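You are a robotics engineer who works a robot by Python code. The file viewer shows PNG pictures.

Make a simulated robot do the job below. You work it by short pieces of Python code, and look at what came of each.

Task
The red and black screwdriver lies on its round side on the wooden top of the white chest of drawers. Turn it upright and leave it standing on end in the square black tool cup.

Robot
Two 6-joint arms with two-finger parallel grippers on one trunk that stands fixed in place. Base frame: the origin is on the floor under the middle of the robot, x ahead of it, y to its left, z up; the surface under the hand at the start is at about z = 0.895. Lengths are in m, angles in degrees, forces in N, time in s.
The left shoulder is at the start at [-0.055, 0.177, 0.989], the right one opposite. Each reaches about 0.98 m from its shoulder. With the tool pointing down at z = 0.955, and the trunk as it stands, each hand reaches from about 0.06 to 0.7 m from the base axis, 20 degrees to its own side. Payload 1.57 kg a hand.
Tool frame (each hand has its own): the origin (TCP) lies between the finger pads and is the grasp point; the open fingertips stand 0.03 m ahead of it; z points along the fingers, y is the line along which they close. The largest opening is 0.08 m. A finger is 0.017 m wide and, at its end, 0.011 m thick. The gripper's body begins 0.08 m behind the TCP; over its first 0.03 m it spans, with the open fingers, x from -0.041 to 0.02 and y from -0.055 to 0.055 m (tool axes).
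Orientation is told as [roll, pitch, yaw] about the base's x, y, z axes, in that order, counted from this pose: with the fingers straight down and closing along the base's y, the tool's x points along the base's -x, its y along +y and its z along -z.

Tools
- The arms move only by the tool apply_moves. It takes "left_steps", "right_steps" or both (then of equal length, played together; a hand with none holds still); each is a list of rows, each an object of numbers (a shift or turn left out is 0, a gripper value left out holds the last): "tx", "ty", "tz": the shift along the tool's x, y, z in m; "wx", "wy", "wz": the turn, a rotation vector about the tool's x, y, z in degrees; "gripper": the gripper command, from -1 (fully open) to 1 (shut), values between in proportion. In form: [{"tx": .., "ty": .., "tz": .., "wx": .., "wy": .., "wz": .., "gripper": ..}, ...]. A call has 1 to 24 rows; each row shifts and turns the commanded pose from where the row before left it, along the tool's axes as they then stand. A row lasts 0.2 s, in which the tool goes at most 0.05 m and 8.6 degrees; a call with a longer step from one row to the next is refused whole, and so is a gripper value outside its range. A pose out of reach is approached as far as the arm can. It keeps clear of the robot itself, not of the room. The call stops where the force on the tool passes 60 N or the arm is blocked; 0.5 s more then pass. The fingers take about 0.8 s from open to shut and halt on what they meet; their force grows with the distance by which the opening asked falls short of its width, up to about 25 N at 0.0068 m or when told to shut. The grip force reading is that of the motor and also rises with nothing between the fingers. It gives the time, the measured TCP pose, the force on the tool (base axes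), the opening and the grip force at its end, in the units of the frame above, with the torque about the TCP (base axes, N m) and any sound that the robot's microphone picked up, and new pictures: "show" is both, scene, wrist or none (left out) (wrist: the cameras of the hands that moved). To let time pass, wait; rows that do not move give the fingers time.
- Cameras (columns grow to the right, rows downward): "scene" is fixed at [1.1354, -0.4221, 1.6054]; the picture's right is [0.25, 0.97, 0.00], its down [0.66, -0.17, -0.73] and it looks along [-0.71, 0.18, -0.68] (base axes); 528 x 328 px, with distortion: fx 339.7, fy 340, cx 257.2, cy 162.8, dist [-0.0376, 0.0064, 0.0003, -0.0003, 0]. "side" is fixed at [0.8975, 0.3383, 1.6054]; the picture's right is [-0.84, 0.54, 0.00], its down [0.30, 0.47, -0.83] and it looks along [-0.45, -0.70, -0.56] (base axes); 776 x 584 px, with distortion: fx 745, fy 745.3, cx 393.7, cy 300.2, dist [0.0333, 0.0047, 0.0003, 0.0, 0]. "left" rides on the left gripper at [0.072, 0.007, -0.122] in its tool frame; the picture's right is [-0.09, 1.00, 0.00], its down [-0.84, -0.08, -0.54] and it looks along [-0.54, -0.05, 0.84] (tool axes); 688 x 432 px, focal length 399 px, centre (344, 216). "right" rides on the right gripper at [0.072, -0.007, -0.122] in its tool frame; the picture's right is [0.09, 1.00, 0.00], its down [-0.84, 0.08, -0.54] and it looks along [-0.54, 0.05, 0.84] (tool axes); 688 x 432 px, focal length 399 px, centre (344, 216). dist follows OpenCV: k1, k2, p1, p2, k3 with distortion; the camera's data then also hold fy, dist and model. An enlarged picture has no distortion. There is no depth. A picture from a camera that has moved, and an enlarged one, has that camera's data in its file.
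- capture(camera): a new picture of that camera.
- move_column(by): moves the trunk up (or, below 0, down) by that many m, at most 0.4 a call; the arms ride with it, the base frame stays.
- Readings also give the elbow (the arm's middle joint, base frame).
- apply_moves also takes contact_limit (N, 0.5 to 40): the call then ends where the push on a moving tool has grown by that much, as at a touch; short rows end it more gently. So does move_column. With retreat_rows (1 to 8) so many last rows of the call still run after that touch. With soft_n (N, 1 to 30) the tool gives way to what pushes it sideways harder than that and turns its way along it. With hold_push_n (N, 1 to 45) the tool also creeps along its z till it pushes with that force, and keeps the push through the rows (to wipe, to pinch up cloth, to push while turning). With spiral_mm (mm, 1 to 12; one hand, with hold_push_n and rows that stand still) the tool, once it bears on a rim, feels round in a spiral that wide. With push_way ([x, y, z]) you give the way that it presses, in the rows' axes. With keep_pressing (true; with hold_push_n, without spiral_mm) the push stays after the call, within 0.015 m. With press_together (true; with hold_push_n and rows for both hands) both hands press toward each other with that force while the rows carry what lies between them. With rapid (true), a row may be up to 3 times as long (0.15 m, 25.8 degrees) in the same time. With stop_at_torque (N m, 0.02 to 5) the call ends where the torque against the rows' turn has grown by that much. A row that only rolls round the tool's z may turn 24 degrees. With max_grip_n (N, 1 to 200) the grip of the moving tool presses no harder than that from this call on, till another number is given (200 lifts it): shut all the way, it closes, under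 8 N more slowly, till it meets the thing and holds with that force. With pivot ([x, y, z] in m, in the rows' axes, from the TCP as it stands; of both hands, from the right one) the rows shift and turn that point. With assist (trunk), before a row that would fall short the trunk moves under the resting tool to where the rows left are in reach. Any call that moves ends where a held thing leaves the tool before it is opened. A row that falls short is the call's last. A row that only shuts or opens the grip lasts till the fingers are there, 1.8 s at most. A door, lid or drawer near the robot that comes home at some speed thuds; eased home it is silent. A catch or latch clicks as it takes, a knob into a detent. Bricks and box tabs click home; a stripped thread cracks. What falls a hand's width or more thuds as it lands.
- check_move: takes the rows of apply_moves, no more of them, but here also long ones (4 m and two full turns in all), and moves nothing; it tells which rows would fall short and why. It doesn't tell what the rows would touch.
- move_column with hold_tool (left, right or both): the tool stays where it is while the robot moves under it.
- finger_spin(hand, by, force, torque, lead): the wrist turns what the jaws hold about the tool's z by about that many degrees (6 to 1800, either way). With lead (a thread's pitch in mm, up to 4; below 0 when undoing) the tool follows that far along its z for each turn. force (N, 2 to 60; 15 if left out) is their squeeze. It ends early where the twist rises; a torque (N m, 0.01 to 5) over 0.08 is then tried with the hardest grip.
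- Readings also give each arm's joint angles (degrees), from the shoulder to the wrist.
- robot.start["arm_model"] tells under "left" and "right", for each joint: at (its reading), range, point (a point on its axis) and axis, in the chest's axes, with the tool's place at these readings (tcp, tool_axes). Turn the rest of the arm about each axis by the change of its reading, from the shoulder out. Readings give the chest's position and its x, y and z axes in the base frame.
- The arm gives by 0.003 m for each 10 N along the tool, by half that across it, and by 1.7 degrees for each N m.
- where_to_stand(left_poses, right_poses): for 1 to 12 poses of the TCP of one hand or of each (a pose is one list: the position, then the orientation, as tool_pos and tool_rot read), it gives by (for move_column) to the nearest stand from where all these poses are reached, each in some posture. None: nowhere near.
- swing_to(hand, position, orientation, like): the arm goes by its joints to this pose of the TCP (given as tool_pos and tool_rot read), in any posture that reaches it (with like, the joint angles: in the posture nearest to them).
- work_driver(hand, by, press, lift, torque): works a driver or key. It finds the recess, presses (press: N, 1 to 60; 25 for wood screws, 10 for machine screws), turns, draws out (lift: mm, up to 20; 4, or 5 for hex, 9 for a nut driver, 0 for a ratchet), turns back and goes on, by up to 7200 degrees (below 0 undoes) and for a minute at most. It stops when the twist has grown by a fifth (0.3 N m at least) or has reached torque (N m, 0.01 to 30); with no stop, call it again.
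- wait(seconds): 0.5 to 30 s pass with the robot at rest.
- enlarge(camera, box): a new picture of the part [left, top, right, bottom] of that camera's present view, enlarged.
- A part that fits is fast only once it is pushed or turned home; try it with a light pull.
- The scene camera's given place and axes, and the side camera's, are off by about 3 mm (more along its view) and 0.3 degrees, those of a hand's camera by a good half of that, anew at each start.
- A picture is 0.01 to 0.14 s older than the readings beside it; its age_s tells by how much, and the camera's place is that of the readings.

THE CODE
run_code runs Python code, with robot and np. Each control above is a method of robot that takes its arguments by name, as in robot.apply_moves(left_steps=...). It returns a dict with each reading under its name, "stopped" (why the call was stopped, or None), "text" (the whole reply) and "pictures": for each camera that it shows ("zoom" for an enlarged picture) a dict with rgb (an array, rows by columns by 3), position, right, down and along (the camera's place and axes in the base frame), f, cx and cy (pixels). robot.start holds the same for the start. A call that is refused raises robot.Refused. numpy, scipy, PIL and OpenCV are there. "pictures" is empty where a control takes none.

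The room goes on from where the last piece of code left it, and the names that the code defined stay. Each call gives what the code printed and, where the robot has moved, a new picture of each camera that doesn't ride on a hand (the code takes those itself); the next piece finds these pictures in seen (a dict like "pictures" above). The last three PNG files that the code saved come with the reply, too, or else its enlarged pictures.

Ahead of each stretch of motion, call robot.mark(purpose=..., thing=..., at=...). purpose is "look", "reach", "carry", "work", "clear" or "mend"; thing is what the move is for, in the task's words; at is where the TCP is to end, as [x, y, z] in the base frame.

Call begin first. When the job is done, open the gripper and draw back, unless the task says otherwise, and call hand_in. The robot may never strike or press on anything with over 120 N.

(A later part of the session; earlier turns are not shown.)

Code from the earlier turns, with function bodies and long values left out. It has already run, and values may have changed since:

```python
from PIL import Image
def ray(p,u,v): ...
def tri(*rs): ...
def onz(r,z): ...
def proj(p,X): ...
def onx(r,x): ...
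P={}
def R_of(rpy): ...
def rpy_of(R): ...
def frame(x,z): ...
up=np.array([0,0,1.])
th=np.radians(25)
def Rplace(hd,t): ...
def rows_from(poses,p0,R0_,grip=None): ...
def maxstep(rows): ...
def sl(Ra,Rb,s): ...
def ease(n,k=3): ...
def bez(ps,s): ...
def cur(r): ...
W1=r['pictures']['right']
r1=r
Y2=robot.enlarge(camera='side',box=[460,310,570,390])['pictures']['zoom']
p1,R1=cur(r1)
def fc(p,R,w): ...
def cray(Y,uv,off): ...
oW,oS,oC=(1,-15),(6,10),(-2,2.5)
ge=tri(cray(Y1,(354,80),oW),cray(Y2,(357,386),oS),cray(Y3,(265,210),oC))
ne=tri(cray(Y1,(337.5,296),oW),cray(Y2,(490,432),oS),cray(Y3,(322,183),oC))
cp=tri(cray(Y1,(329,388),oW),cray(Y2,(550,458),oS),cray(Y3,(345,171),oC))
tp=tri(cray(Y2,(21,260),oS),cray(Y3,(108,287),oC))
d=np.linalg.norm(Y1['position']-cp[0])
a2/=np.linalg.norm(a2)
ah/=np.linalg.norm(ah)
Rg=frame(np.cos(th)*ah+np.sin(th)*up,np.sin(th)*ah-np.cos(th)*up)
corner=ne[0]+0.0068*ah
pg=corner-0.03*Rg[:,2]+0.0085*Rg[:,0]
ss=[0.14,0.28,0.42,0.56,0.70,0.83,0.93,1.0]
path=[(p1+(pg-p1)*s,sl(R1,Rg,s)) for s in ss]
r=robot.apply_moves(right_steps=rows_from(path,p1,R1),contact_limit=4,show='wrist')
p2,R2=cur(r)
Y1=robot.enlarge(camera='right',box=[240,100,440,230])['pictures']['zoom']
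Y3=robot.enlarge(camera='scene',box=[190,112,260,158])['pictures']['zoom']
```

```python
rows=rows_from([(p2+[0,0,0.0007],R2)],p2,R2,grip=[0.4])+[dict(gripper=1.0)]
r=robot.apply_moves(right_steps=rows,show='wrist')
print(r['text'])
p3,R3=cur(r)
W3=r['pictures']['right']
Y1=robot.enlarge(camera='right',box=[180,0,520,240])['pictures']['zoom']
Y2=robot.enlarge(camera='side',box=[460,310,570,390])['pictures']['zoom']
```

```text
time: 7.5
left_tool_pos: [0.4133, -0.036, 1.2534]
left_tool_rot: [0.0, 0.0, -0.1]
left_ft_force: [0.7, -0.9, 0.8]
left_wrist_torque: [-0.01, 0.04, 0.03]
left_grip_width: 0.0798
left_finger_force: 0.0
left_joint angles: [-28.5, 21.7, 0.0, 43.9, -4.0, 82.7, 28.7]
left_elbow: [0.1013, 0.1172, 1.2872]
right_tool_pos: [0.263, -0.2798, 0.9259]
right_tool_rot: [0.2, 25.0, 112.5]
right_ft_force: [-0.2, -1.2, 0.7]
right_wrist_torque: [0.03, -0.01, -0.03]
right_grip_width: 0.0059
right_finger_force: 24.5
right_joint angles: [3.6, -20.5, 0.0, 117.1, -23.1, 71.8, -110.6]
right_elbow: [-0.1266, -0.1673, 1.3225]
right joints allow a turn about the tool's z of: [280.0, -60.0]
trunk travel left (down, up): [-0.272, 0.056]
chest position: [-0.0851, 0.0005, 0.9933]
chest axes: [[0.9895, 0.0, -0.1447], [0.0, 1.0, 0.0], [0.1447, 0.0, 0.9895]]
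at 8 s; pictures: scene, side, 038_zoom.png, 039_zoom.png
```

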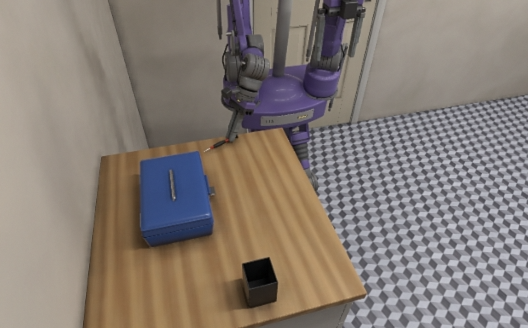

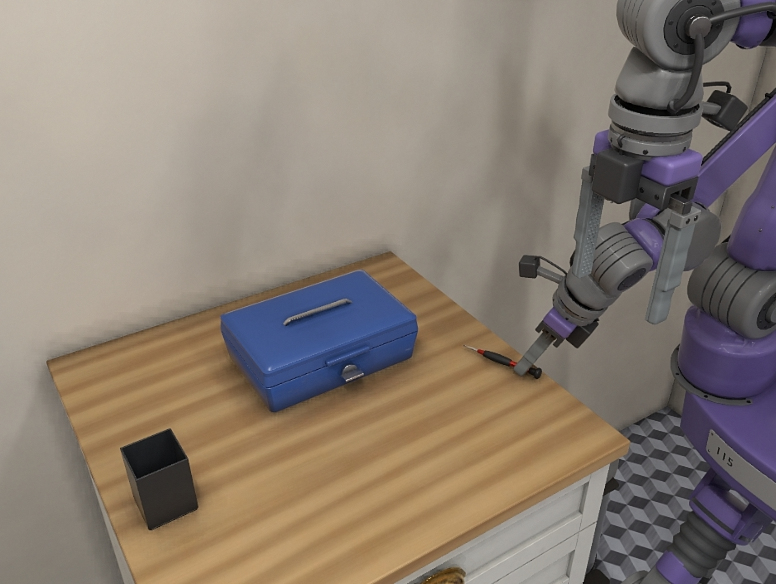

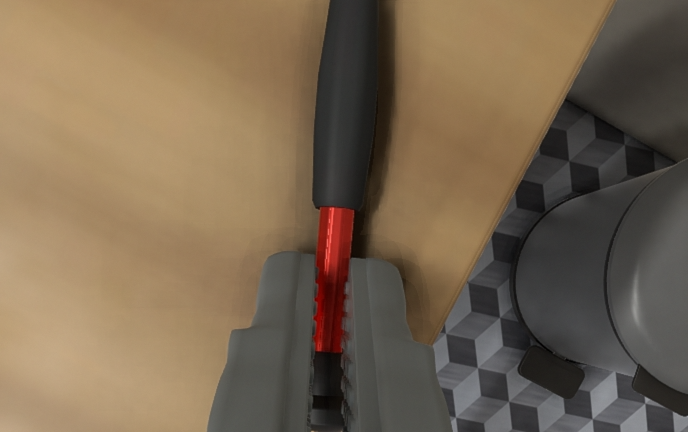

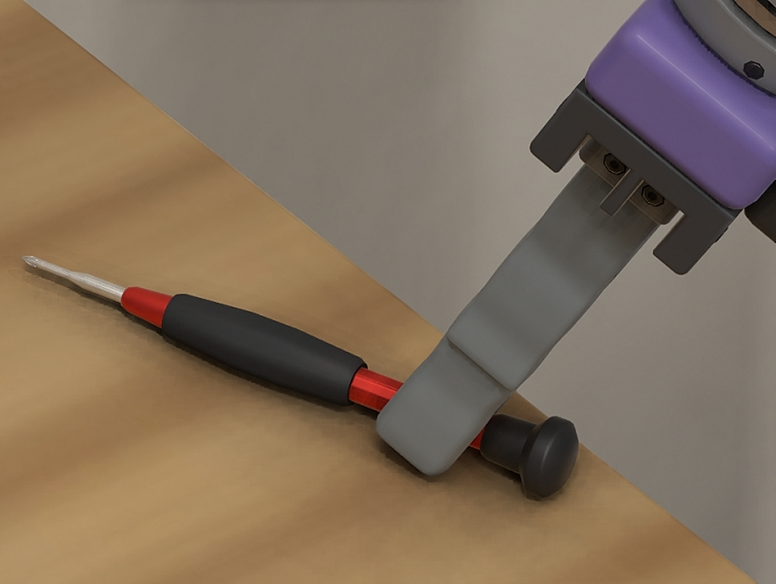

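```python
tipT=R3.T@(tp[0]-p3); axT=R3.T@a2
print(tipT,axT,np.degrees(np.arctan2(axT[2],axT[0])))
tt=np.degrees(np.arctan2(axT[2],axT[0]))
Rp=Rplace(-10,tt); print('axis at the end',Rp@axT)
cupc=np.array([0.7985,-0.3295])
tip_goal=np.array([cupc[0]+0.003,cupc[1]-0.003,1.012])
pp=tip_goal-Rp@tipT
n=24
def prof(v): v=np.array(v,float);return np.cumsum(v)/v.sum()
sp=prof([0.3,0.6,0.85]+[1]*17+[0.85,0.65,0.45,0.2])
sr=prof([0,0,0.35,0.7]+[1]*16+[0.8,0.55,0.3,0.1])
ctrl=[p3,p3+[0,0,0.17],pp+[-0.26,0.02,0.05],pp]
path=[(bez(ctrl,s),sl(R3,Rp,q)) for s,q in zip(sp,sr)]
rows=rows_from(path,p3,R3)
print(maxstep(rows))
for p,R in path: print(p.round(3),'tip',(p+R@tipT).round(3),'cam',(p+R@[0.072,-0.007,-0.122]).round(3),'wrist',(p-0.22*R[:,2]).round(3))
print(robot.check_move(right_steps=rows)['text'])
```

```text
[ 0.0899 -0.0011  0.0727] [ 0.8915 -0.0001  0.453 ] 26.93799630762963
axis at the end [-0.     -0.0001 -1.    ]
(np.float64(0.03677078275726972), np.float64(7.4254290332412465))
[ 0.263 -0.28   0.933] tip [ 0.307 -0.383  0.905] cam [ 0.275 -0.29   1.074] wrist [ 0.228 -0.194  1.133]
[ 0.264 -0.28   0.947] tip [ 0.308 -0.383  0.919] cam [ 0.277 -0.29   1.088] wrist [ 0.23  -0.194  1.147]
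[ 0.268 -0.28   0.967] tip [ 0.309 -0.384  0.937] cam [ 0.277 -0.294  1.108] wrist [ 0.232 -0.198  1.168]
[ 0.276 -0.281  0.988] tip [ 0.312 -0.386  0.955] cam [ 0.277 -0.303  1.128] wrist [ 0.235 -0.207  1.191]
[ 0.286 -0.282  1.008] tip [ 0.315 -0.387  0.969] cam [ 0.277 -0.314  1.146] wrist [ 0.239 -0.22   1.214]
[ 0.3   -0.284  1.027] tip [ 0.322 -0.387  0.982] cam [ 0.279 -0.324  1.162] wrist [ 0.245 -0.232  1.234]
[ 0.316 -0.285  1.045] tip [ 0.332 -0.387  0.993] cam [ 0.284 -0.333  1.174] wrist [ 0.253 -0.244  1.252]
[ 0.334 -0.287  1.061] tip [ 0.346 -0.386  1.002] cam [ 0.29  -0.341  1.184] wrist [ 0.262 -0.256  1.266]
[ 0.355 -0.289  1.076] tip [ 0.362 -0.384  1.01 ] cam [ 0.299 -0.348  1.192] wrist [ 0.273 -0.267  1.278]
[ 0.379 -0.292  1.089] tip [ 0.381 -0.382  1.017] cam [ 0.31  -0.353  1.197] wrist [ 0.286 -0.276  1.288]
[ 0.404 -0.294  1.101] tip [ 0.404 -0.379  1.022] cam [ 0.324 -0.357  1.199] wrist [ 0.301 -0.285  1.295]
[ 0.431 -0.297  1.111] tip [ 0.429 -0.375  1.026] cam [ 0.34  -0.359  1.2  ] wrist [ 0.317 -0.293  1.299]
[ 0.46 -0.3   1.12] tip [ 0.456 -0.371  1.029] cam [ 0.359 -0.36   1.198] wrist [ 0.335 -0.299  1.301]
[ 0.491 -0.303  1.127] tip [ 0.487 -0.367  1.031] cam [ 0.38  -0.359  1.195] wrist [ 0.355 -0.303  1.3  ]
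[ 0.523 -0.305  1.133] tip [ 0.519 -0.362  1.032] cam [ 0.403 -0.357  1.189] wrist [ 0.377 -0.307  1.297]
[ 0.556 -0.309  1.137] tip [ 0.554 -0.357  1.032] cam [ 0.429 -0.353  1.182] wrist [ 0.4   -0.309  1.292]
[ 0.59  -0.312  1.139] tip [ 0.591 -0.352  1.031] cam [ 0.458 -0.348  1.174] wrist [ 0.426 -0.309  1.285]
[ 0.626 -0.315  1.14 ] tip [ 0.63  -0.347  1.029] cam [ 0.488 -0.341  1.164] wrist [ 0.453 -0.308  1.276]
[ 0.662 -0.318  1.139] tip [ 0.67  -0.343  1.026] cam [ 0.521 -0.334  1.153] wrist [ 0.482 -0.305  1.265]
[ 0.698 -0.321  1.136] tip [ 0.711 -0.338  1.023] cam [ 0.556 -0.325  1.142] wrist [ 0.512 -0.302  1.253]
[ 0.73  -0.323  1.133] tip [ 0.747 -0.335  1.019] cam [ 0.588 -0.318  1.131] wrist [ 0.54  -0.298  1.241]
[ 0.754 -0.325  1.129] tip [ 0.775 -0.333  1.016] cam [ 0.613 -0.313  1.123] wrist [ 0.562 -0.295  1.233]
[ 0.77  -0.327  1.126] tip [ 0.793 -0.333  1.013] cam [ 0.63  -0.31   1.118] wrist [ 0.578 -0.294  1.227]
[ 0.778 -0.327  1.125] tip [ 0.802 -0.332  1.012] cam [ 0.638 -0.31   1.116] wrist [ 0.585 -0.293  1.225]
every row is in reach
at 8 s; pictures: scene, side
```

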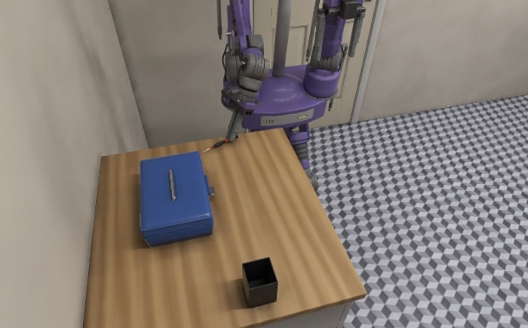

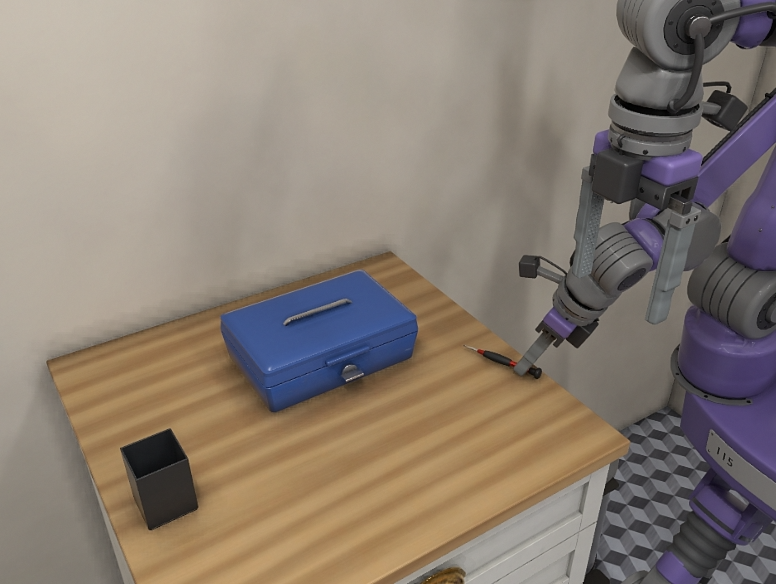

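```python
robot.mark(purpose='carry',thing='red and black screwdriver',at=[float(x) for x in pp])
r=robot.apply_moves(right_steps=rows,show='wrist')
print(r['text'])
p4,R4=cur(r);W4=r['pictures']['right']
print('tip',p4+R4@tipT,'axis',R4@axT)
S=robot.capture(camera='side')['pictures']['side'];SC=robot.capture(camera='scene')['pictures']['scene']
print(proj(S,p4+R4@tipT),proj(S,p4),proj(SC,p4+R4@tipT),proj(SC,p4))
Image.fromarray(W4['rgb']).save('a.png')
```

```text
time: 9.9
left_tool_pos: [0.4103, -0.0352, 1.2538]
left_tool_rot: [0.0, -0.1, -0.1]
left_ft_force: [0.6, 0.2, -0.4]
left_wrist_torque: [-0.01, -0.01, 0.03]
left_grip_width: 0.0798
left_finger_force: 0.1
left_joint angles: [-28.5, 21.7, 0.0, 43.9, -4.0, 82.7, 28.7]
left_elbow: [0.1013, 0.1172, 1.2872]
right_tool_pos: [0.3429, -0.2878, 1.0697]
right_tool_rot: [-21.7, 3.0, 78.5]
right_ft_force: [-0.5, -0.1, -0.8]
right_wrist_torque: [0.03, -0.02, 0.0]
right_grip_width: 0.0001
right_finger_force: 19.3
right_joint angles: [17.0, -21.5, 0.0, 88.2, 1.7, 60.2, -95.9]
right_elbow: [-0.1294, -0.1414, 1.3208]
right joints allow a turn about the tool's z of: [260.0, -70.0]
trunk travel left (down, up): [-0.272, 0.056]
chest position: [-0.0865, -0.0003, 0.9932]
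chest axes: [[0.9896, 0.0, -0.1436], [0.0, 1.0, -0.0003], [0.1436, 0.0003, 0.9896]]
heard: thud
stopped in row 10 (right hand): the held thing left the tool; the commanded pose is now the measured one
tip [ 0.3516 -0.3848  1.0073] axis [-0.0176 -0.9274 -0.3736]
(np.float64(440.5631150299518), np.float64(293.73242013868924)) (np.float64(490.4853329023021), np.float64(286.48185561879586)) (np.float64(200.81090904812848), np.float64(133.06749399877293)) (np.float64(232.4447791139244), np.float64(108.19979724365226))
at 10 s; pictures: scene, side, a.png
```

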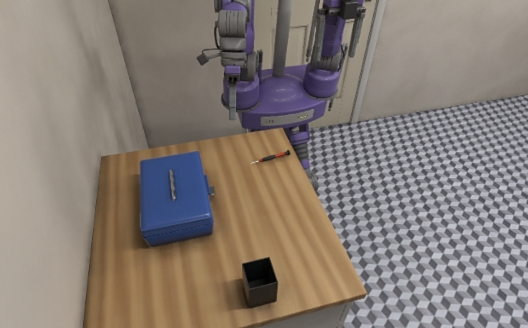

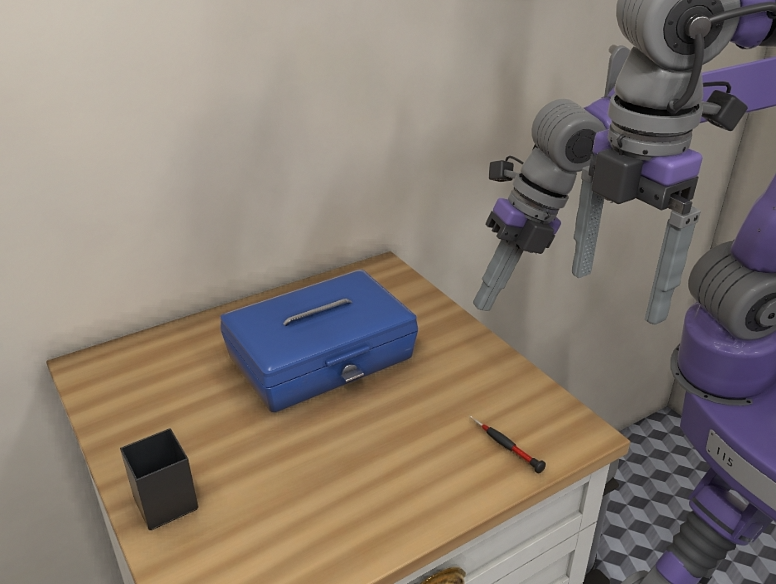

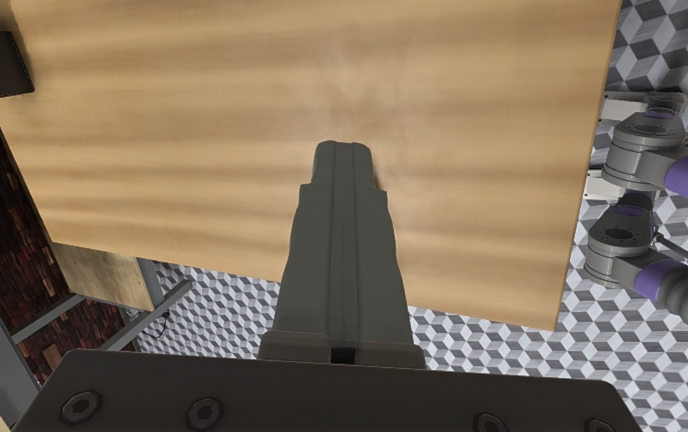

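```python
Y2=robot.enlarge(camera='side',box=[450,400,570,490])['pictures']['zoom']
Y3=robot.enlarge(camera='scene',box=[238,136,304,177])['pictures']['zoom']
L=robot.capture(camera='left')['pictures']['left']
Y4=robot.enlarge(camera='left',box=[120,0,340,138])['pictures']['zoom']
```

```text
at 10 s; pictures: 047_zoom.png, 048_zoom.png, 050_zoom.png
```

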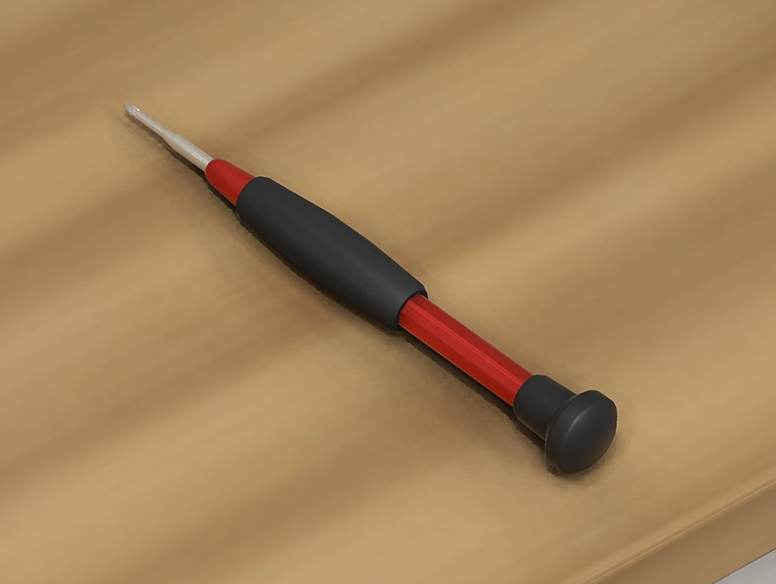

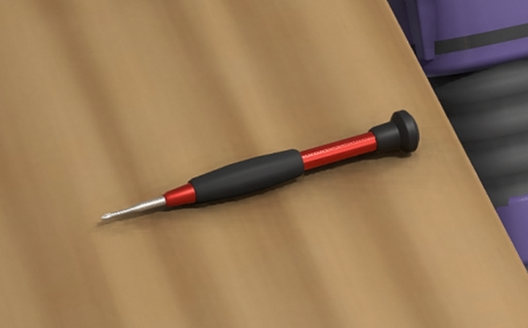

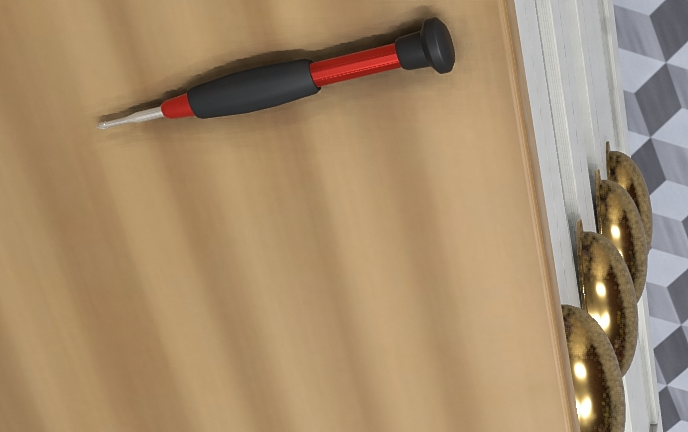

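```python
pts={'tip':((125,106),(101,218),(97,126)),'cone':((214,170),(166,201),(163,110)),'gripfront':((250,196),(193,191),(191,104)),'gripend':((412,310),(302,161),(314,75)),'neck':((527,393),(373,141),(399,55)),'cap':((581,431),(404,132),(437,46))}
oS2=(6*Y2['f']/5267,10*Y2['f']/5267);oC2=(-2,2.5)
Q={}
for k,(q2,q3,q4) in pts.items():
    Q[k],e=tri(cray(Y2,q2,oS2),cray(Y3,q3,oC2)); X,e2=tri(cray(Y2,q2,oS2),cray(Y3,q3,oC2),ray(Y4,*q4))
    print(k,Q[k],e,X,e2,np.linalg.norm(Q[k]-Q['tip']).round(4))
a3=Q['tip']-Q['cap'];a3/=np.linalg.norm(a3);ah=a3*[1,1,0];ah/=np.linalg.norm(ah);print(a3,np.degrees(np.arctan2(ah[1],ah[0])))
for t in (0,5,10):
  th=np.radians(t+0)
  Rg=frame(np.cos(th)*ah+np.sin(th)*up,np.sin(th)*ah-np.cos(th)*up)
  c=Q['neck']+0.012*ah;c[2]=0.8957+0.0085*np.sin(th)
  pg=c-0.03*Rg[:,2]
  Rp=Rplace(-10,t+2);pp=np.array([0.80,-0.33,1.115])-0.023*Rp[:,2]
  path=[(bez([p4,pg+[0,0,0.1],pg],s),sl(R4,Rg,s)) for s in np.linspace(0,1,5)[1:]]+[(pg+[0,0,0.05],Rg)]
  path+=[(bez([pg+[0,0,0.05],pg+[0.0,-0.05,0.17],pp+[-0.26,0.02,0.03],pp],s),sl(Rg,Rp,s)) for s in np.linspace(0,1,17)[1:]]+[(pp-[0,0,0.06],Rp),(pp-[0,0,0.117],Rp)]
  print(t,pg,rpy_of(Rg),robot.check_move(right_steps=rows_from(path,p4,R4))['text'])
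```

```text
tip [ 0.3966 -0.2497  0.8991] [0.0006, 0.0006] [ 0.3974 -0.2492  0.8996] [0.0003, 0.001, 0.0007] 0.0
cone [ 0.3936 -0.2233  0.8995] [0.0002, 0.0002] [ 0.3944 -0.2232  0.9003] [0.0006, 0.0004, 0.0005] 0.0265
gripfront [ 0.3928 -0.2123  0.901 ] [0.0006, 0.0006] [ 0.3934 -0.2123  0.9016] [0.0007, 0.0006, 0.0004] 0.0377
gripend [ 0.3877 -0.1672  0.9027] [0.0, 0.0] [ 0.3883 -0.1671  0.9032] [0.0003, 0.0003, 0.0003] 0.083
neck [ 0.3838 -0.137   0.9031] [0.0, 0.0] [ 0.3847 -0.1367  0.9038] [0.0004, 0.0006, 0.0006] 0.1134
cap [ 0.3818 -0.1236  0.9032] [0.0001, 0.0001] [ 0.383  -0.1233  0.9041] [0.0006, 0.0007, 0.0008] 0.127
[ 0.1169 -0.9926 -0.0324] -83.28490594709797
0 [ 0.3852 -0.149   0.9257] [ 0.      0.     96.7151] right hand would fall short: row 22, 23 (row 22: joint 4 at its end (1 is at the shoulder); short by 0.03 m and 1.0 degrees; another posture of the arm reaches the last pose; with assist the robot looks for a place from which the rows are in reach)
5 [ 0.3849 -0.1464  0.9263] [ 0.      5.     96.7151] right hand would fall short: row 21 (row 21: the arm can't take that pose from this posture; short by 0.006 m and 1.0 degrees; another posture of the arm reaches the last pose; with assist the robot looks for a place from which the rows are in reach)
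10 [ 0.3846 -0.1438  0.9267] [ 0.     10.     96.7151] every row is in reach
at 10 s; pictures: scene, side
```

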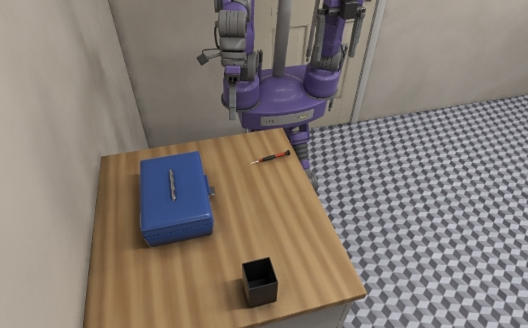

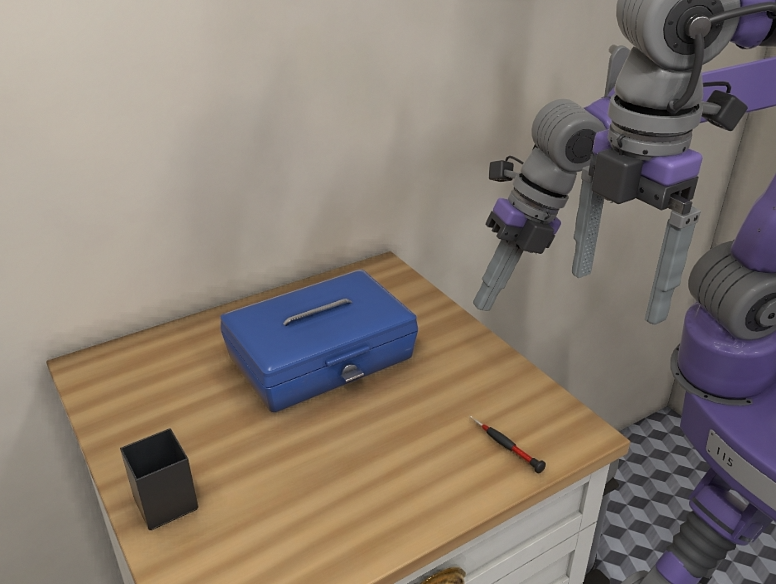

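```python
Y=robot.enlarge(camera='side',box=[470,70,700,320])['pictures']['zoom']
wr=p4-0.22*R4[:,2]; print(wr,proj(Y,wr),Y['f']/np.linalg.norm(wr-Y['position']))
th=np.radians(4)
Rg=frame(np.cos(th)*ah+np.sin(th)*up,np.sin(th)*ah-np.cos(th)*up)
c=Q['neck']+0.012*ah;c[2]=0.8957+0.0085*np.sin(th)
pg=c-0.03*Rg[:,2]
tipT=Rg.T@(Q['tip']-pg);axT=Rg.T@a3
def Rlean(axT,lx,ly,hd):
    d=-np.array([np.tan(np.radians(lx)),np.tan(np.radians(ly)),1.]);d/=np.linalg.norm(d)
    h=np.array([np.cos(np.radians(hd)),np.sin(np.radians(hd)),0]);h-=d*(h@d);h/=np.linalg.norm(h)
    e=np.array([0,0,1.])-axT*axT[2];e/=np.linalg.norm(e)
    return np.column_stack([d,h,np.cross(d,h)])@np.column_stack([axT,e,np.cross(axT,e)]).T
for lx,ly,hd in ((9,-7,-10),(9,7,-10),(9,-7,-5),(9,7,-5),(10,-7,-13)):
  Rp=Rlean(axT,lx,ly,hd);d=Rp@axT
  tipf=np.array([0.7985+0.021-0.083*np.tan(np.radians(lx)),-0.3295+np.sign(ly)*0.021-0.083*np.tan(np.radians(ly)),0.898])
  pf=tipf-Rp@tipT; pp=pf+[-0.008,-np.sign(ly)*0.008,0.11]
  path=[(bez([p4,pg+[0,0,0.06],pg],s),sl(R4,Rg,s)) for s in np.linspace(0,1,4)[1:]]+[(pg+[0,0,0.03],Rg)]
  path+=[(bez([pg+[0,0,0.03],pg+[0.0,-0.05,0.17],pp+[-0.26,0.02,0.03],pp],s),sl(Rg,Rp,s)) for s in np.linspace(0,1,17)[1:]]+[(pp+(pf-pp)*s,Rp) for s in (0.25,0.5,0.75,1)]
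  print(lx,ly,hd,tipf,pf,Rp[:,2],'cam',pf+Rp@[0.072,-0.007,-0.122],robot.check_move(right_steps=rows_from(path,p4,R4))['text'])
```

```text
[ 0.2653 -0.2611  1.2738] (np.float64(350.7789511214354), np.float64(147.07388081588903)) 1872.0541355269422
9 -7 -10 [ 0.8064 -0.3403  0.898 ] [ 0.7993 -0.3496  1.0043] [ 0.9517 -0.142  -0.2722] cam [ 0.6637 -0.3294  0.9679] every row is in reach
9 7 -10 [ 0.8064 -0.3187  0.898 ] [ 0.7993 -0.3021  1.0034] [ 0.9519 -0.2025 -0.2299] cam [ 0.6637 -0.2914  0.9632] every row is in reach
9 -7 -5 [ 0.8064 -0.3403  0.898 ] [ 0.7991 -0.3517  1.0041] [ 0.9631 -0.0556 -0.2634] cam [ 0.6626 -0.3427  0.9664] every row is in reach
9 7 -5 [ 0.8064 -0.3187  0.898 ] [ 0.7991 -0.3041  1.0037] [ 0.9631 -0.1174 -0.2422] cam [ 0.6626 -0.3045  0.965 ] every row is in reach
10 -7 -13 [ 0.8049 -0.3403  0.898 ] [ 0.7999 -0.3484  1.0045] [ 0.9366 -0.1922 -0.2931] cam [ 0.6647 -0.3216  0.9711] every row is in reach
at 10 s; pictures: scene, side, 055_zoom.png
```

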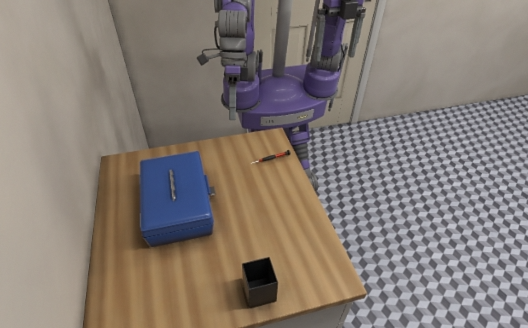

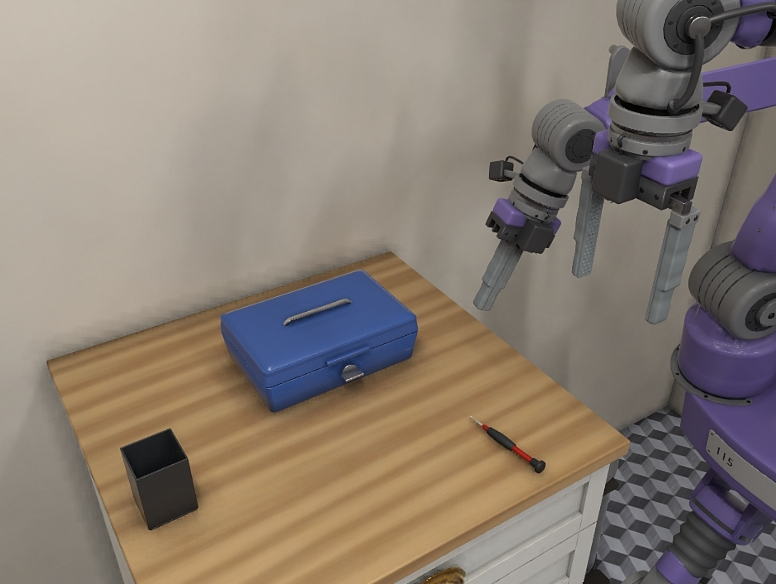

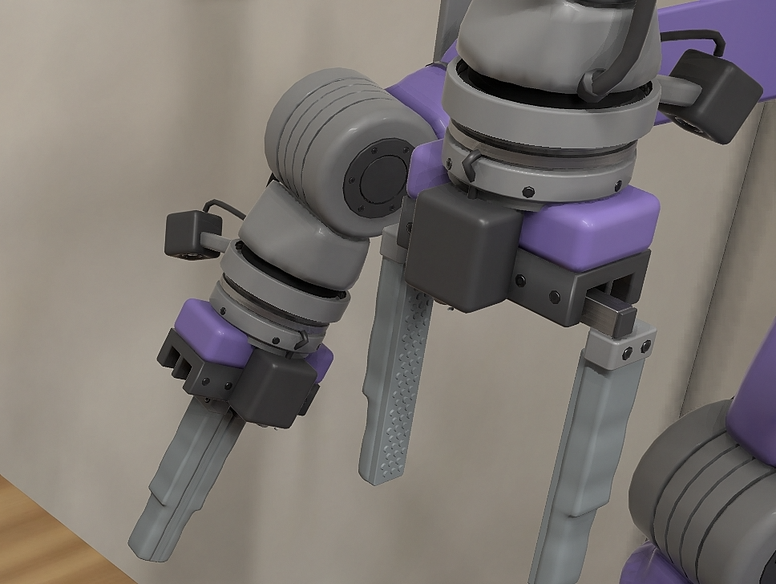

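```python
pre=pg+[0,0,0.022]
ss=prof([0.4,0.8,1,1,1,1,1,0.8,0.55,0.3])
path=[(bez([p4,pre+[-0.005,-0.03,0.04],pre],s),sl(R4,Rg,s)) for s in ss]
def gap(p,R):
    w=p-0.22*R[:,2]
    dy=max(0,-0.088-(w[1]+0.036)); dz=max(0,np.hypot(max(0,0.402-w[0]),max(0,1.224-w[2]))-0.037)
    return round(float(np.hypot(dy,dz)),3)
g=[gap(*x) for x in path];print(g)
rows=rows_from(path,p4,R4,grip=[max(0.2,1-0.2*(i+1)) for i in range(len(path))]);print(maxstep(rows))
assert min(g)>0.02
robot.mark(purpose='mend',thing='red and black screwdriver',at=[float(x) for x in pg])
r=robot.apply_moves(right_steps=rows,show='wrist')
print(r['text'])
p5,R5=cur(r);print(pre,p5)
Y1=robot.enlarge(camera='right',box=[220,110,480,274])['pictures']['zoom']
Y2=robot.enlarge(camera='side',box=[450,400,570,490])['pictures']['zoom']
Y3=robot.enlarge(camera='scene',box=[238,130,304,171])['pictures']['zoom']
for n,Y in (('wrist',Y1),('side',Y2),('scene',Y3)):
    print(n,{k:np.round(proj(Y,v),1).tolist() for k,v in fc(p5,R5,r['right_grip_width']).items()})
    print({k:np.round(proj(Y,v),1).tolist() for k,v in Q.items()})
```

```text
[0.157, 0.134, 0.106, 0.081, 0.059, 0.042, 0.029, 0.024, 0.023, 0.024]
(np.float64(0.03108626212359923), np.float64(3.492008298471387))
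time: 12.4
left_tool_pos: [0.4123, -0.0366, 1.2538]
left_tool_rot: [0.0, 0.0, -0.1]
left_ft_force: [0.3, 0.2, 0.0]
left_wrist_torque: [0.0, 0.0, -0.03]
left_grip_width: 0.0798
left_finger_force: 0.0
left_joint angles: [-28.5, 21.7, 0.0, 43.9, -4.0, 82.7, 28.7]
left_elbow: [0.1013, 0.1172, 1.2872]
right_tool_pos: [0.3862, -0.1471, 0.9489]
right_tool_rot: [-0.1, 3.7, 96.3]
right_ft_force: [-0.1, 0.5, -0.1]
right_wrist_torque: [-0.01, 0.01, -0.03]
right_grip_width: 0.0318
right_finger_force: 0.1
right_joint angles: [-6.1, 2.1, 0.0, 108.9, -4.7, 81.7, -89.6]
right_elbow: [0.0044, -0.1771, 1.3244]
right joints allow a turn about the tool's z of: [260.0, -80.0]
trunk travel left (down, up): [-0.272, 0.056]
chest position: [-0.0852, 0.0002, 0.9923]
chest axes: [[0.9895, 0.0, -0.1448], [0.0, 1.0, 0.0], [0.1448, 0.0, 0.9895]]
[ 0.385  -0.1469  0.9482] [ 0.3862 -0.1471  0.9489]
wrist {(1, 1): [441.0, 111.6], (1, -1): [234.5, 93.9], (-1, 1): [425.3, 208.1], (-1, -1): [229.8, 192.3]}
{'tip': [413.9, -641.4], 'cone': [390.0, -396.6], 'gripfront': [378.3, -306.1], 'gripend': [347.3, 11.3], 'neck': [333.0, 183.6], 'cap': [329.2, 252.0]}
side {(1, 1): [502.3, 233.2], (1, -1): [391.9, 305.3], (-1, 1): [565.6, 284.5], (-1, -1): [455.1, 358.3]}
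{'tip': [120.9, 94.5], 'cone': [209.1, 159.9], 'gripfront': [245.9, 184.4], 'gripend': [406.8, 300.8], 'neck': [521.6, 384.1], 'cap': [575.6, 422.2]}
scene {(1, 1): [313.3, 144.0], (1, -1): [346.4, 194.5], (-1, 1): [353.1, 136.2], (-1, -1): [386.8, 186.2]}
{'tip': [103.6, 264.6], 'cone': [168.2, 246.8], 'gripfront': [195.6, 237.6], 'gripend': [304.0, 206.4], 'neck': [375.0, 186.2], 'cap': [405.9, 177.1]}
at 12 s; pictures: scene, side, 063_zoom.png, 064_zoom.png, 065_zoom.png
```

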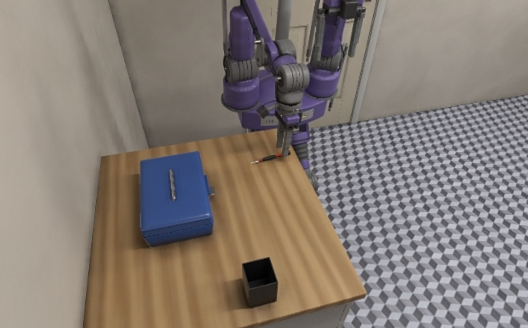

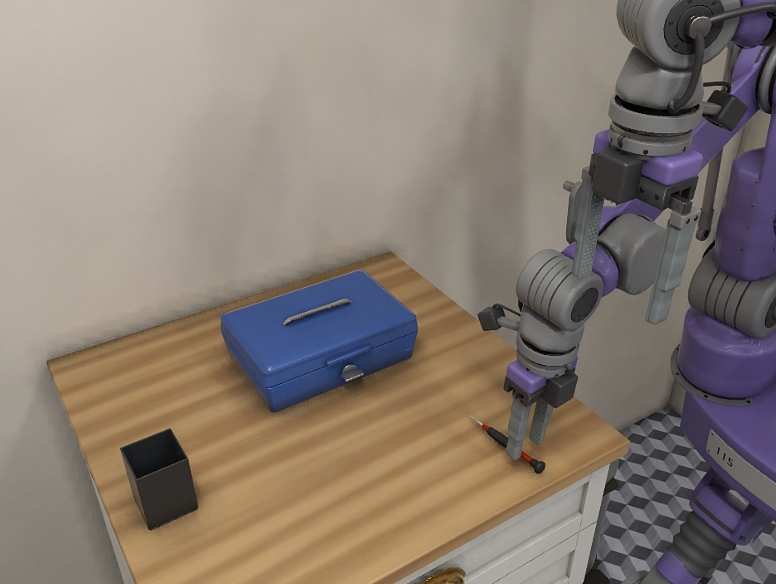

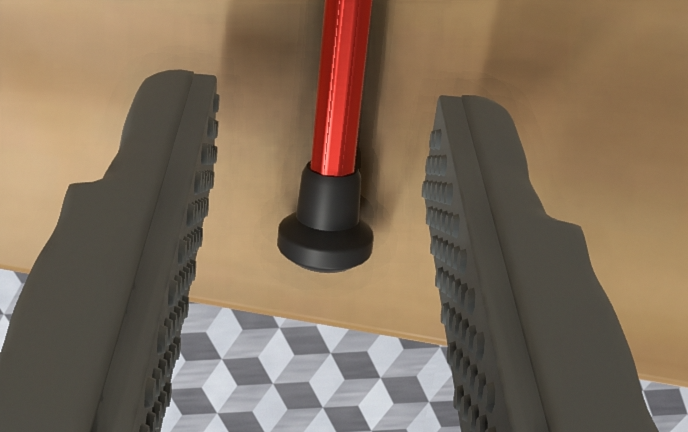

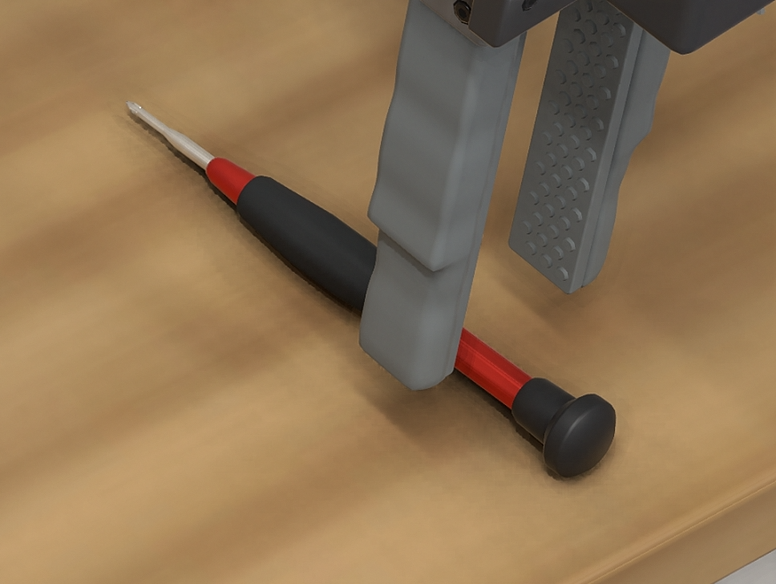

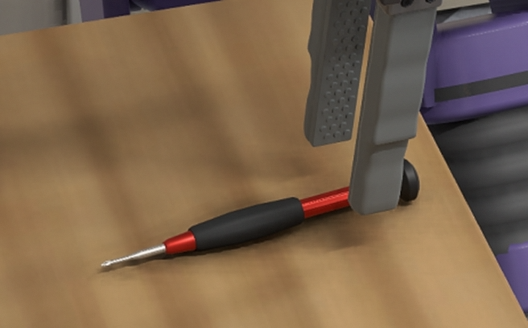

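```python
dcam=Y1['position']-r['pictures']['right']['position'];print(dcam)
p5b=p5+dcam
nk=onz(cray(Y1,(335,178),(1,-11.5)),0.9028);ck=onz(cray(Y1,(325,243),(1,-11.5)),0.9035);sk=onz(cray(Y1,(348,0),(1,-11.5)),0.902)
print(nk,ck,sk,Q['neck'])
nk=(nk+Q['neck'])/2
c=nk+0.012*ah;c[2]=0.8953+0.0085*np.sin(th)
pg=c-0.03*Rg[:,2];print(pg,pg-p5b)
ss=[0.2,0.4,0.6,0.78,0.9,0.97,1.0]
path=[(p5b+(pg-p5b)*s,sl(R5,Rg,s)) for s in ss]
r=robot.apply_moves(right_steps=rows_from(path,p5b,R5),contact_limit=3,show='wrist')
print(r['text'])
p6,R6=cur(r);print('corner',p6+R6@np.array([-0.0085,0,0.03]))
Y1=robot.enlarge(camera='right',box=[240,90,440,220])['pictures']['zoom']
Y2=robot.enlarge(camera='side',box=[450,400,570,490])['pictures']['zoom']
Y3=robot.enlarge(camera='scene',box=[258,136,304,165])['pictures']['zoom']
```

```text
[0. 0. 0.]
[ 0.3834 -0.1358  0.9028] [ 0.3826 -0.1231  0.9035] [ 0.3877 -0.167   0.902 ] [ 0.3838 -0.137   0.9031]
[ 0.3848 -0.1463  0.9258] [-0.0014  0.0008 -0.0231]
time: 14.5
left_tool_pos: [0.4122, -0.0366, 1.2539]
left_tool_rot: [0.0, 0.0, -0.1]
left_ft_force: [0.1, -0.3, -0.2]
left_wrist_torque: [0.02, 0.02, 0.01]
left_grip_width: 0.0798
left_finger_force: 0.1
left_joint angles: [-28.5, 21.7, 0.0, 43.9, -4.0, 82.7, 28.7]
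left_elbow: [0.1013, 0.1172, 1.2872]
right_tool_pos: [0.3859, -0.1467, 0.9252]
right_tool_rot: [0.1, 4.2, 96.8]
right_ft_force: [0.4, 0.5, 0.7]
right_wrist_torque: [-0.02, 0.04, 0.04]
right_grip_width: 0.0318
right_finger_force: 0.1
right_joint angles: [-6.4, 4.0, 0.0, 113.1, -5.2, 81.8, -89.8]
right_elbow: [0.0153, -0.174, 1.3227]
right joints allow a turn about the tool's z of: [260.0, -80.0]
trunk travel left (down, up): [-0.272, 0.056]
chest position: [-0.0853, 0.0002, 0.9923]
chest axes: [[0.9895, 0.0, -0.1447], [0.0, 1.0, 0.0], [0.1447, 0.0, 0.9895]]
stopped in row 7 (right hand): the force on the tool changed by as much as was asked; the commanded pose now lies on the row's line, as far along as the tool got
corner [ 0.3851 -0.1405  0.8947]
at 15 s; pictures: scene, side, 068_zoom.png, 069_zoom.png, 070_zoom.png
```

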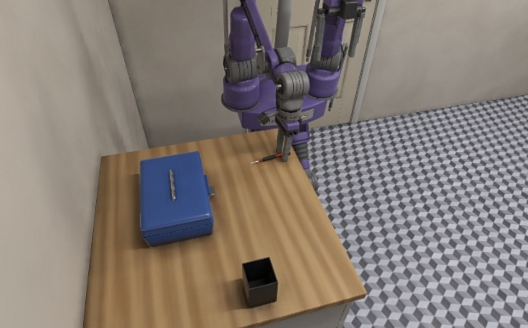

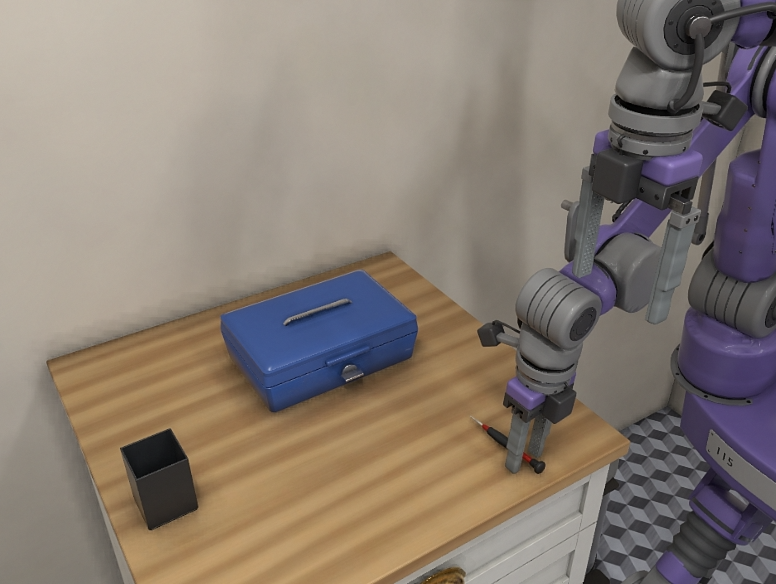

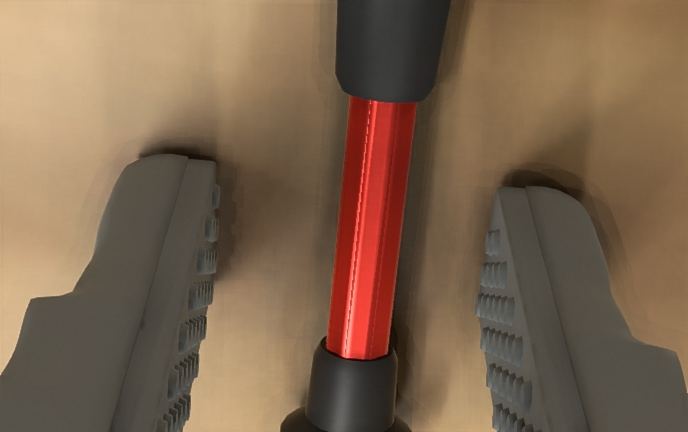

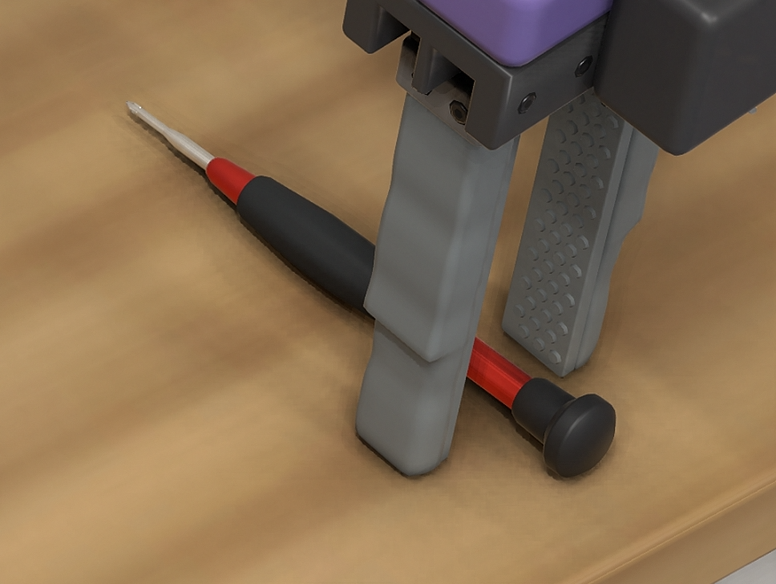

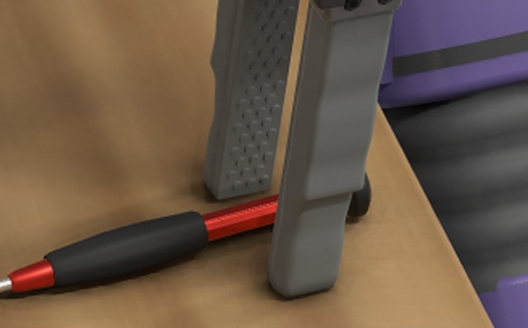

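```python
r=robot.apply_moves(right_steps=[dict(ty=0.0006,tz=-0.0002,gripper=0.6),dict(gripper=1.0)],max_grip_n=15,show='wrist')
print(r['text'])
p7,R7=cur(r);W7=r['pictures']['right']
Y1g=robot.enlarge(camera='right',box=[240,90,440,220])['pictures']['zoom']
Y2=robot.enlarge(camera='side',box=[450,400,570,490])['pictures']['zoom']
Y3=robot.enlarge(camera='scene',box=[238,130,304,171])['pictures']['zoom']
```

```text
time: 15.9
left_tool_pos: [0.4122, -0.0366, 1.2538]
left_tool_rot: [0.0, 0.0, -0.1]
left_ft_force: [-0.1, 0.1, -0.6]
left_wrist_torque: [-0.01, 0.02, 0.02]
left_grip_width: 0.0798
left_finger_force: 0.0
left_joint angles: [-28.5, 21.7, 0.0, 43.9, -4.0, 82.7, 28.7]
left_elbow: [0.1013, 0.1172, 1.2872]
right_tool_pos: [0.3843, -0.1462, 0.9243]
right_tool_rot: [0.1, 4.2, 96.8]
right_ft_force: [-0.2, -0.2, -0.6]
right_wrist_torque: [-0.01, -0.01, -0.01]
right_grip_width: 0.006
right_finger_force: 22.2
right_joint angles: [-6.4, 3.8, 0.0, 113.1, -5.2, 81.9, -89.7]
right_elbow: [0.0153, -0.174, 1.3227]
right joints allow a turn about the tool's z of: [260.0, -80.0]
trunk travel left (down, up): [-0.272, 0.056]
chest position: [-0.0852, 0.0002, 0.9923]
chest axes: [[0.9895, 0.0, -0.1447], [0.0, 1.0, 0.0], [0.1447, 0.0, 0.9895]]
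at 16 s; pictures: scene, side, 073_zoom.png, 074_zoom.png, 075_zoom.png
```

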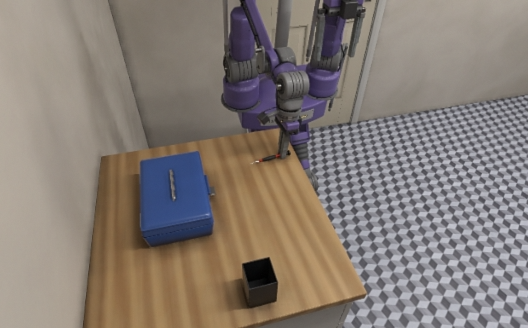

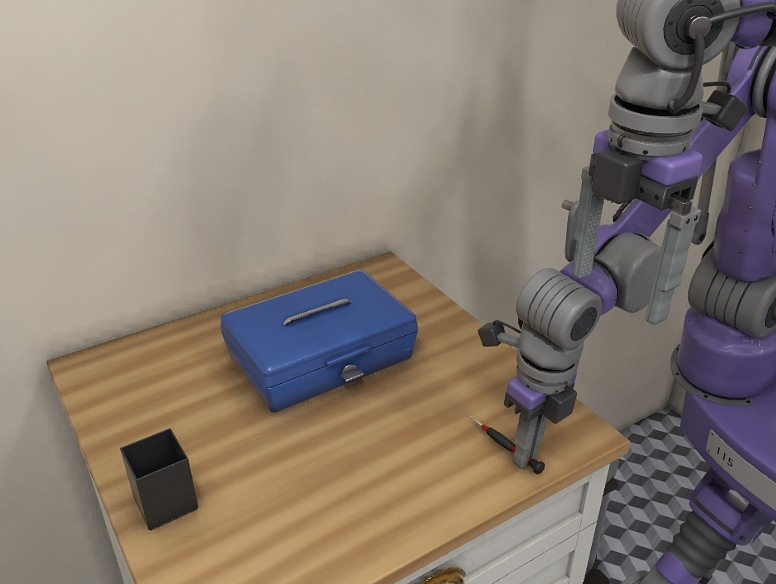

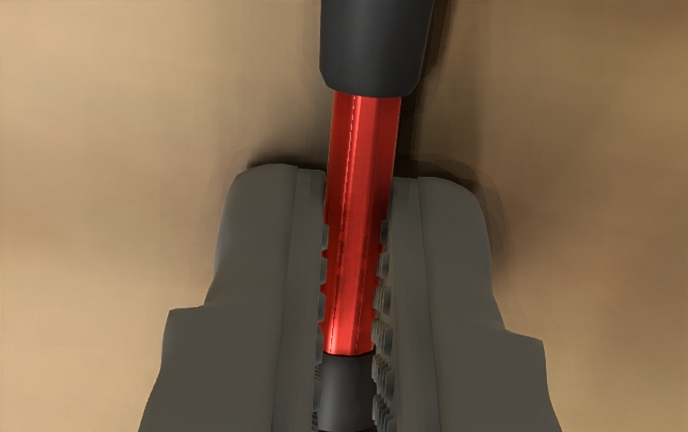

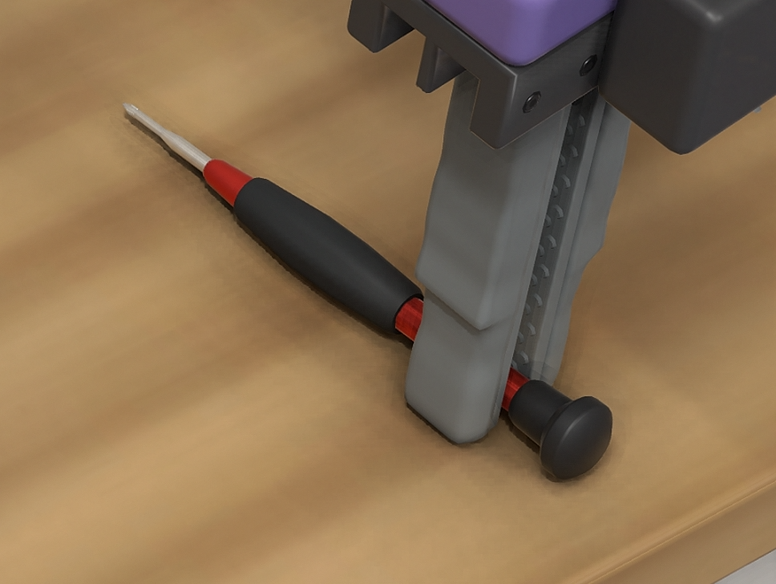

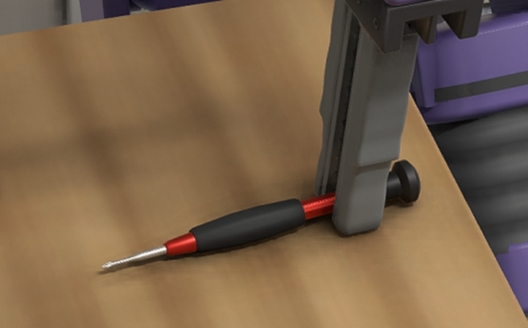

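```python
tipW=Q['tip']+[0.0005,0,0]
tipT=R7.T@(tipW-p7);axT=R7.T@a3;print(tipT,axT)
robot.mark(purpose='carry',thing='red and black screwdriver',at=[0.79,-0.342,1.114])
goal=p7+[0.002,-0.012,0.025]
path=[(bez([p7,p7+[0,0,0.015],goal],s),R7) for s in (0.2,0.5,0.8,1)]
r=robot.apply_moves(right_steps=rows_from(path,p7,R7))
print(r['text'])
A=robot.enlarge(camera='right',box=[240,90,440,220])['pictures']['zoom']
A2=robot.enlarge(camera='side',box=[440,380,560,470])['pictures']['zoom']
r=robot.wait(seconds=1.5);print(r['right_grip_width'],r['right_finger_force'],r['right_ft_force'],r['stopped'])
Bz=robot.enlarge(camera='right',box=[240,90,440,220])['pictures']['zoom']
B2=robot.enlarge(camera='side',box=[440,380,560,470])['pictures']['zoom']
p8,R8=cur(r)
Image.fromarray(np.hstack([x['rgb'][:,220:500] for x in (Y1g,A,Bz)])).save('a.png')
Image.fromarray(np.hstack([A2['rgb'],B2['rgb']])).save('b.png')
print(proj(B2,p8+R8@tipT))
```

```text
[ 0.1021 -0.0005  0.0328] [0.9944 0.0013 0.1055]
time: 17.2
left_tool_pos: [0.4122, -0.0366, 1.2538]
left_tool_rot: [0.0, 0.0, -0.1]
left_ft_force: [0.0, -0.5, -0.4]
left_wrist_torque: [-0.01, 0.02, 0.03]
left_grip_width: 0.0798
left_finger_force: 0.1
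left_joint angles: [-28.5, 21.7, 0.0, 43.9, -4.0, 82.7, 28.7]
left_elbow: [0.1013, 0.1172, 1.2872]
right_tool_pos: [0.3868, -0.1592, 0.9494]
right_tool_rot: [0.1, 4.2, 96.8]
right_ft_force: [0.0, 0.5, -0.3]
right_wrist_torque: [-0.02, -0.01, -0.06]
right_grip_width: 0.0059
right_finger_force: 21.5
right_joint angles: [-4.7, 1.7, 0.0, 108.3, -4.9, 81.7, -91.4]
right_elbow: [0.0033, -0.1775, 1.3269]
right joints allow a turn about the tool's z of: [260.0, -80.0]
trunk travel left (down, up): [-0.272, 0.056]
chest position: [-0.0852, 0.0002, 0.9923]
chest axes: [[0.9895, 0.0, -0.1447], [0.0, 1.0, 0.0], [0.1447, 0.0, 0.9895]]
0.0059 21.7 [-0.8, -1.0, -0.4] None
(np.float64(143.08543053239043), np.float64(107.48656078129363))
at 19 s; pictures: scene, side, a.png, b.png
```

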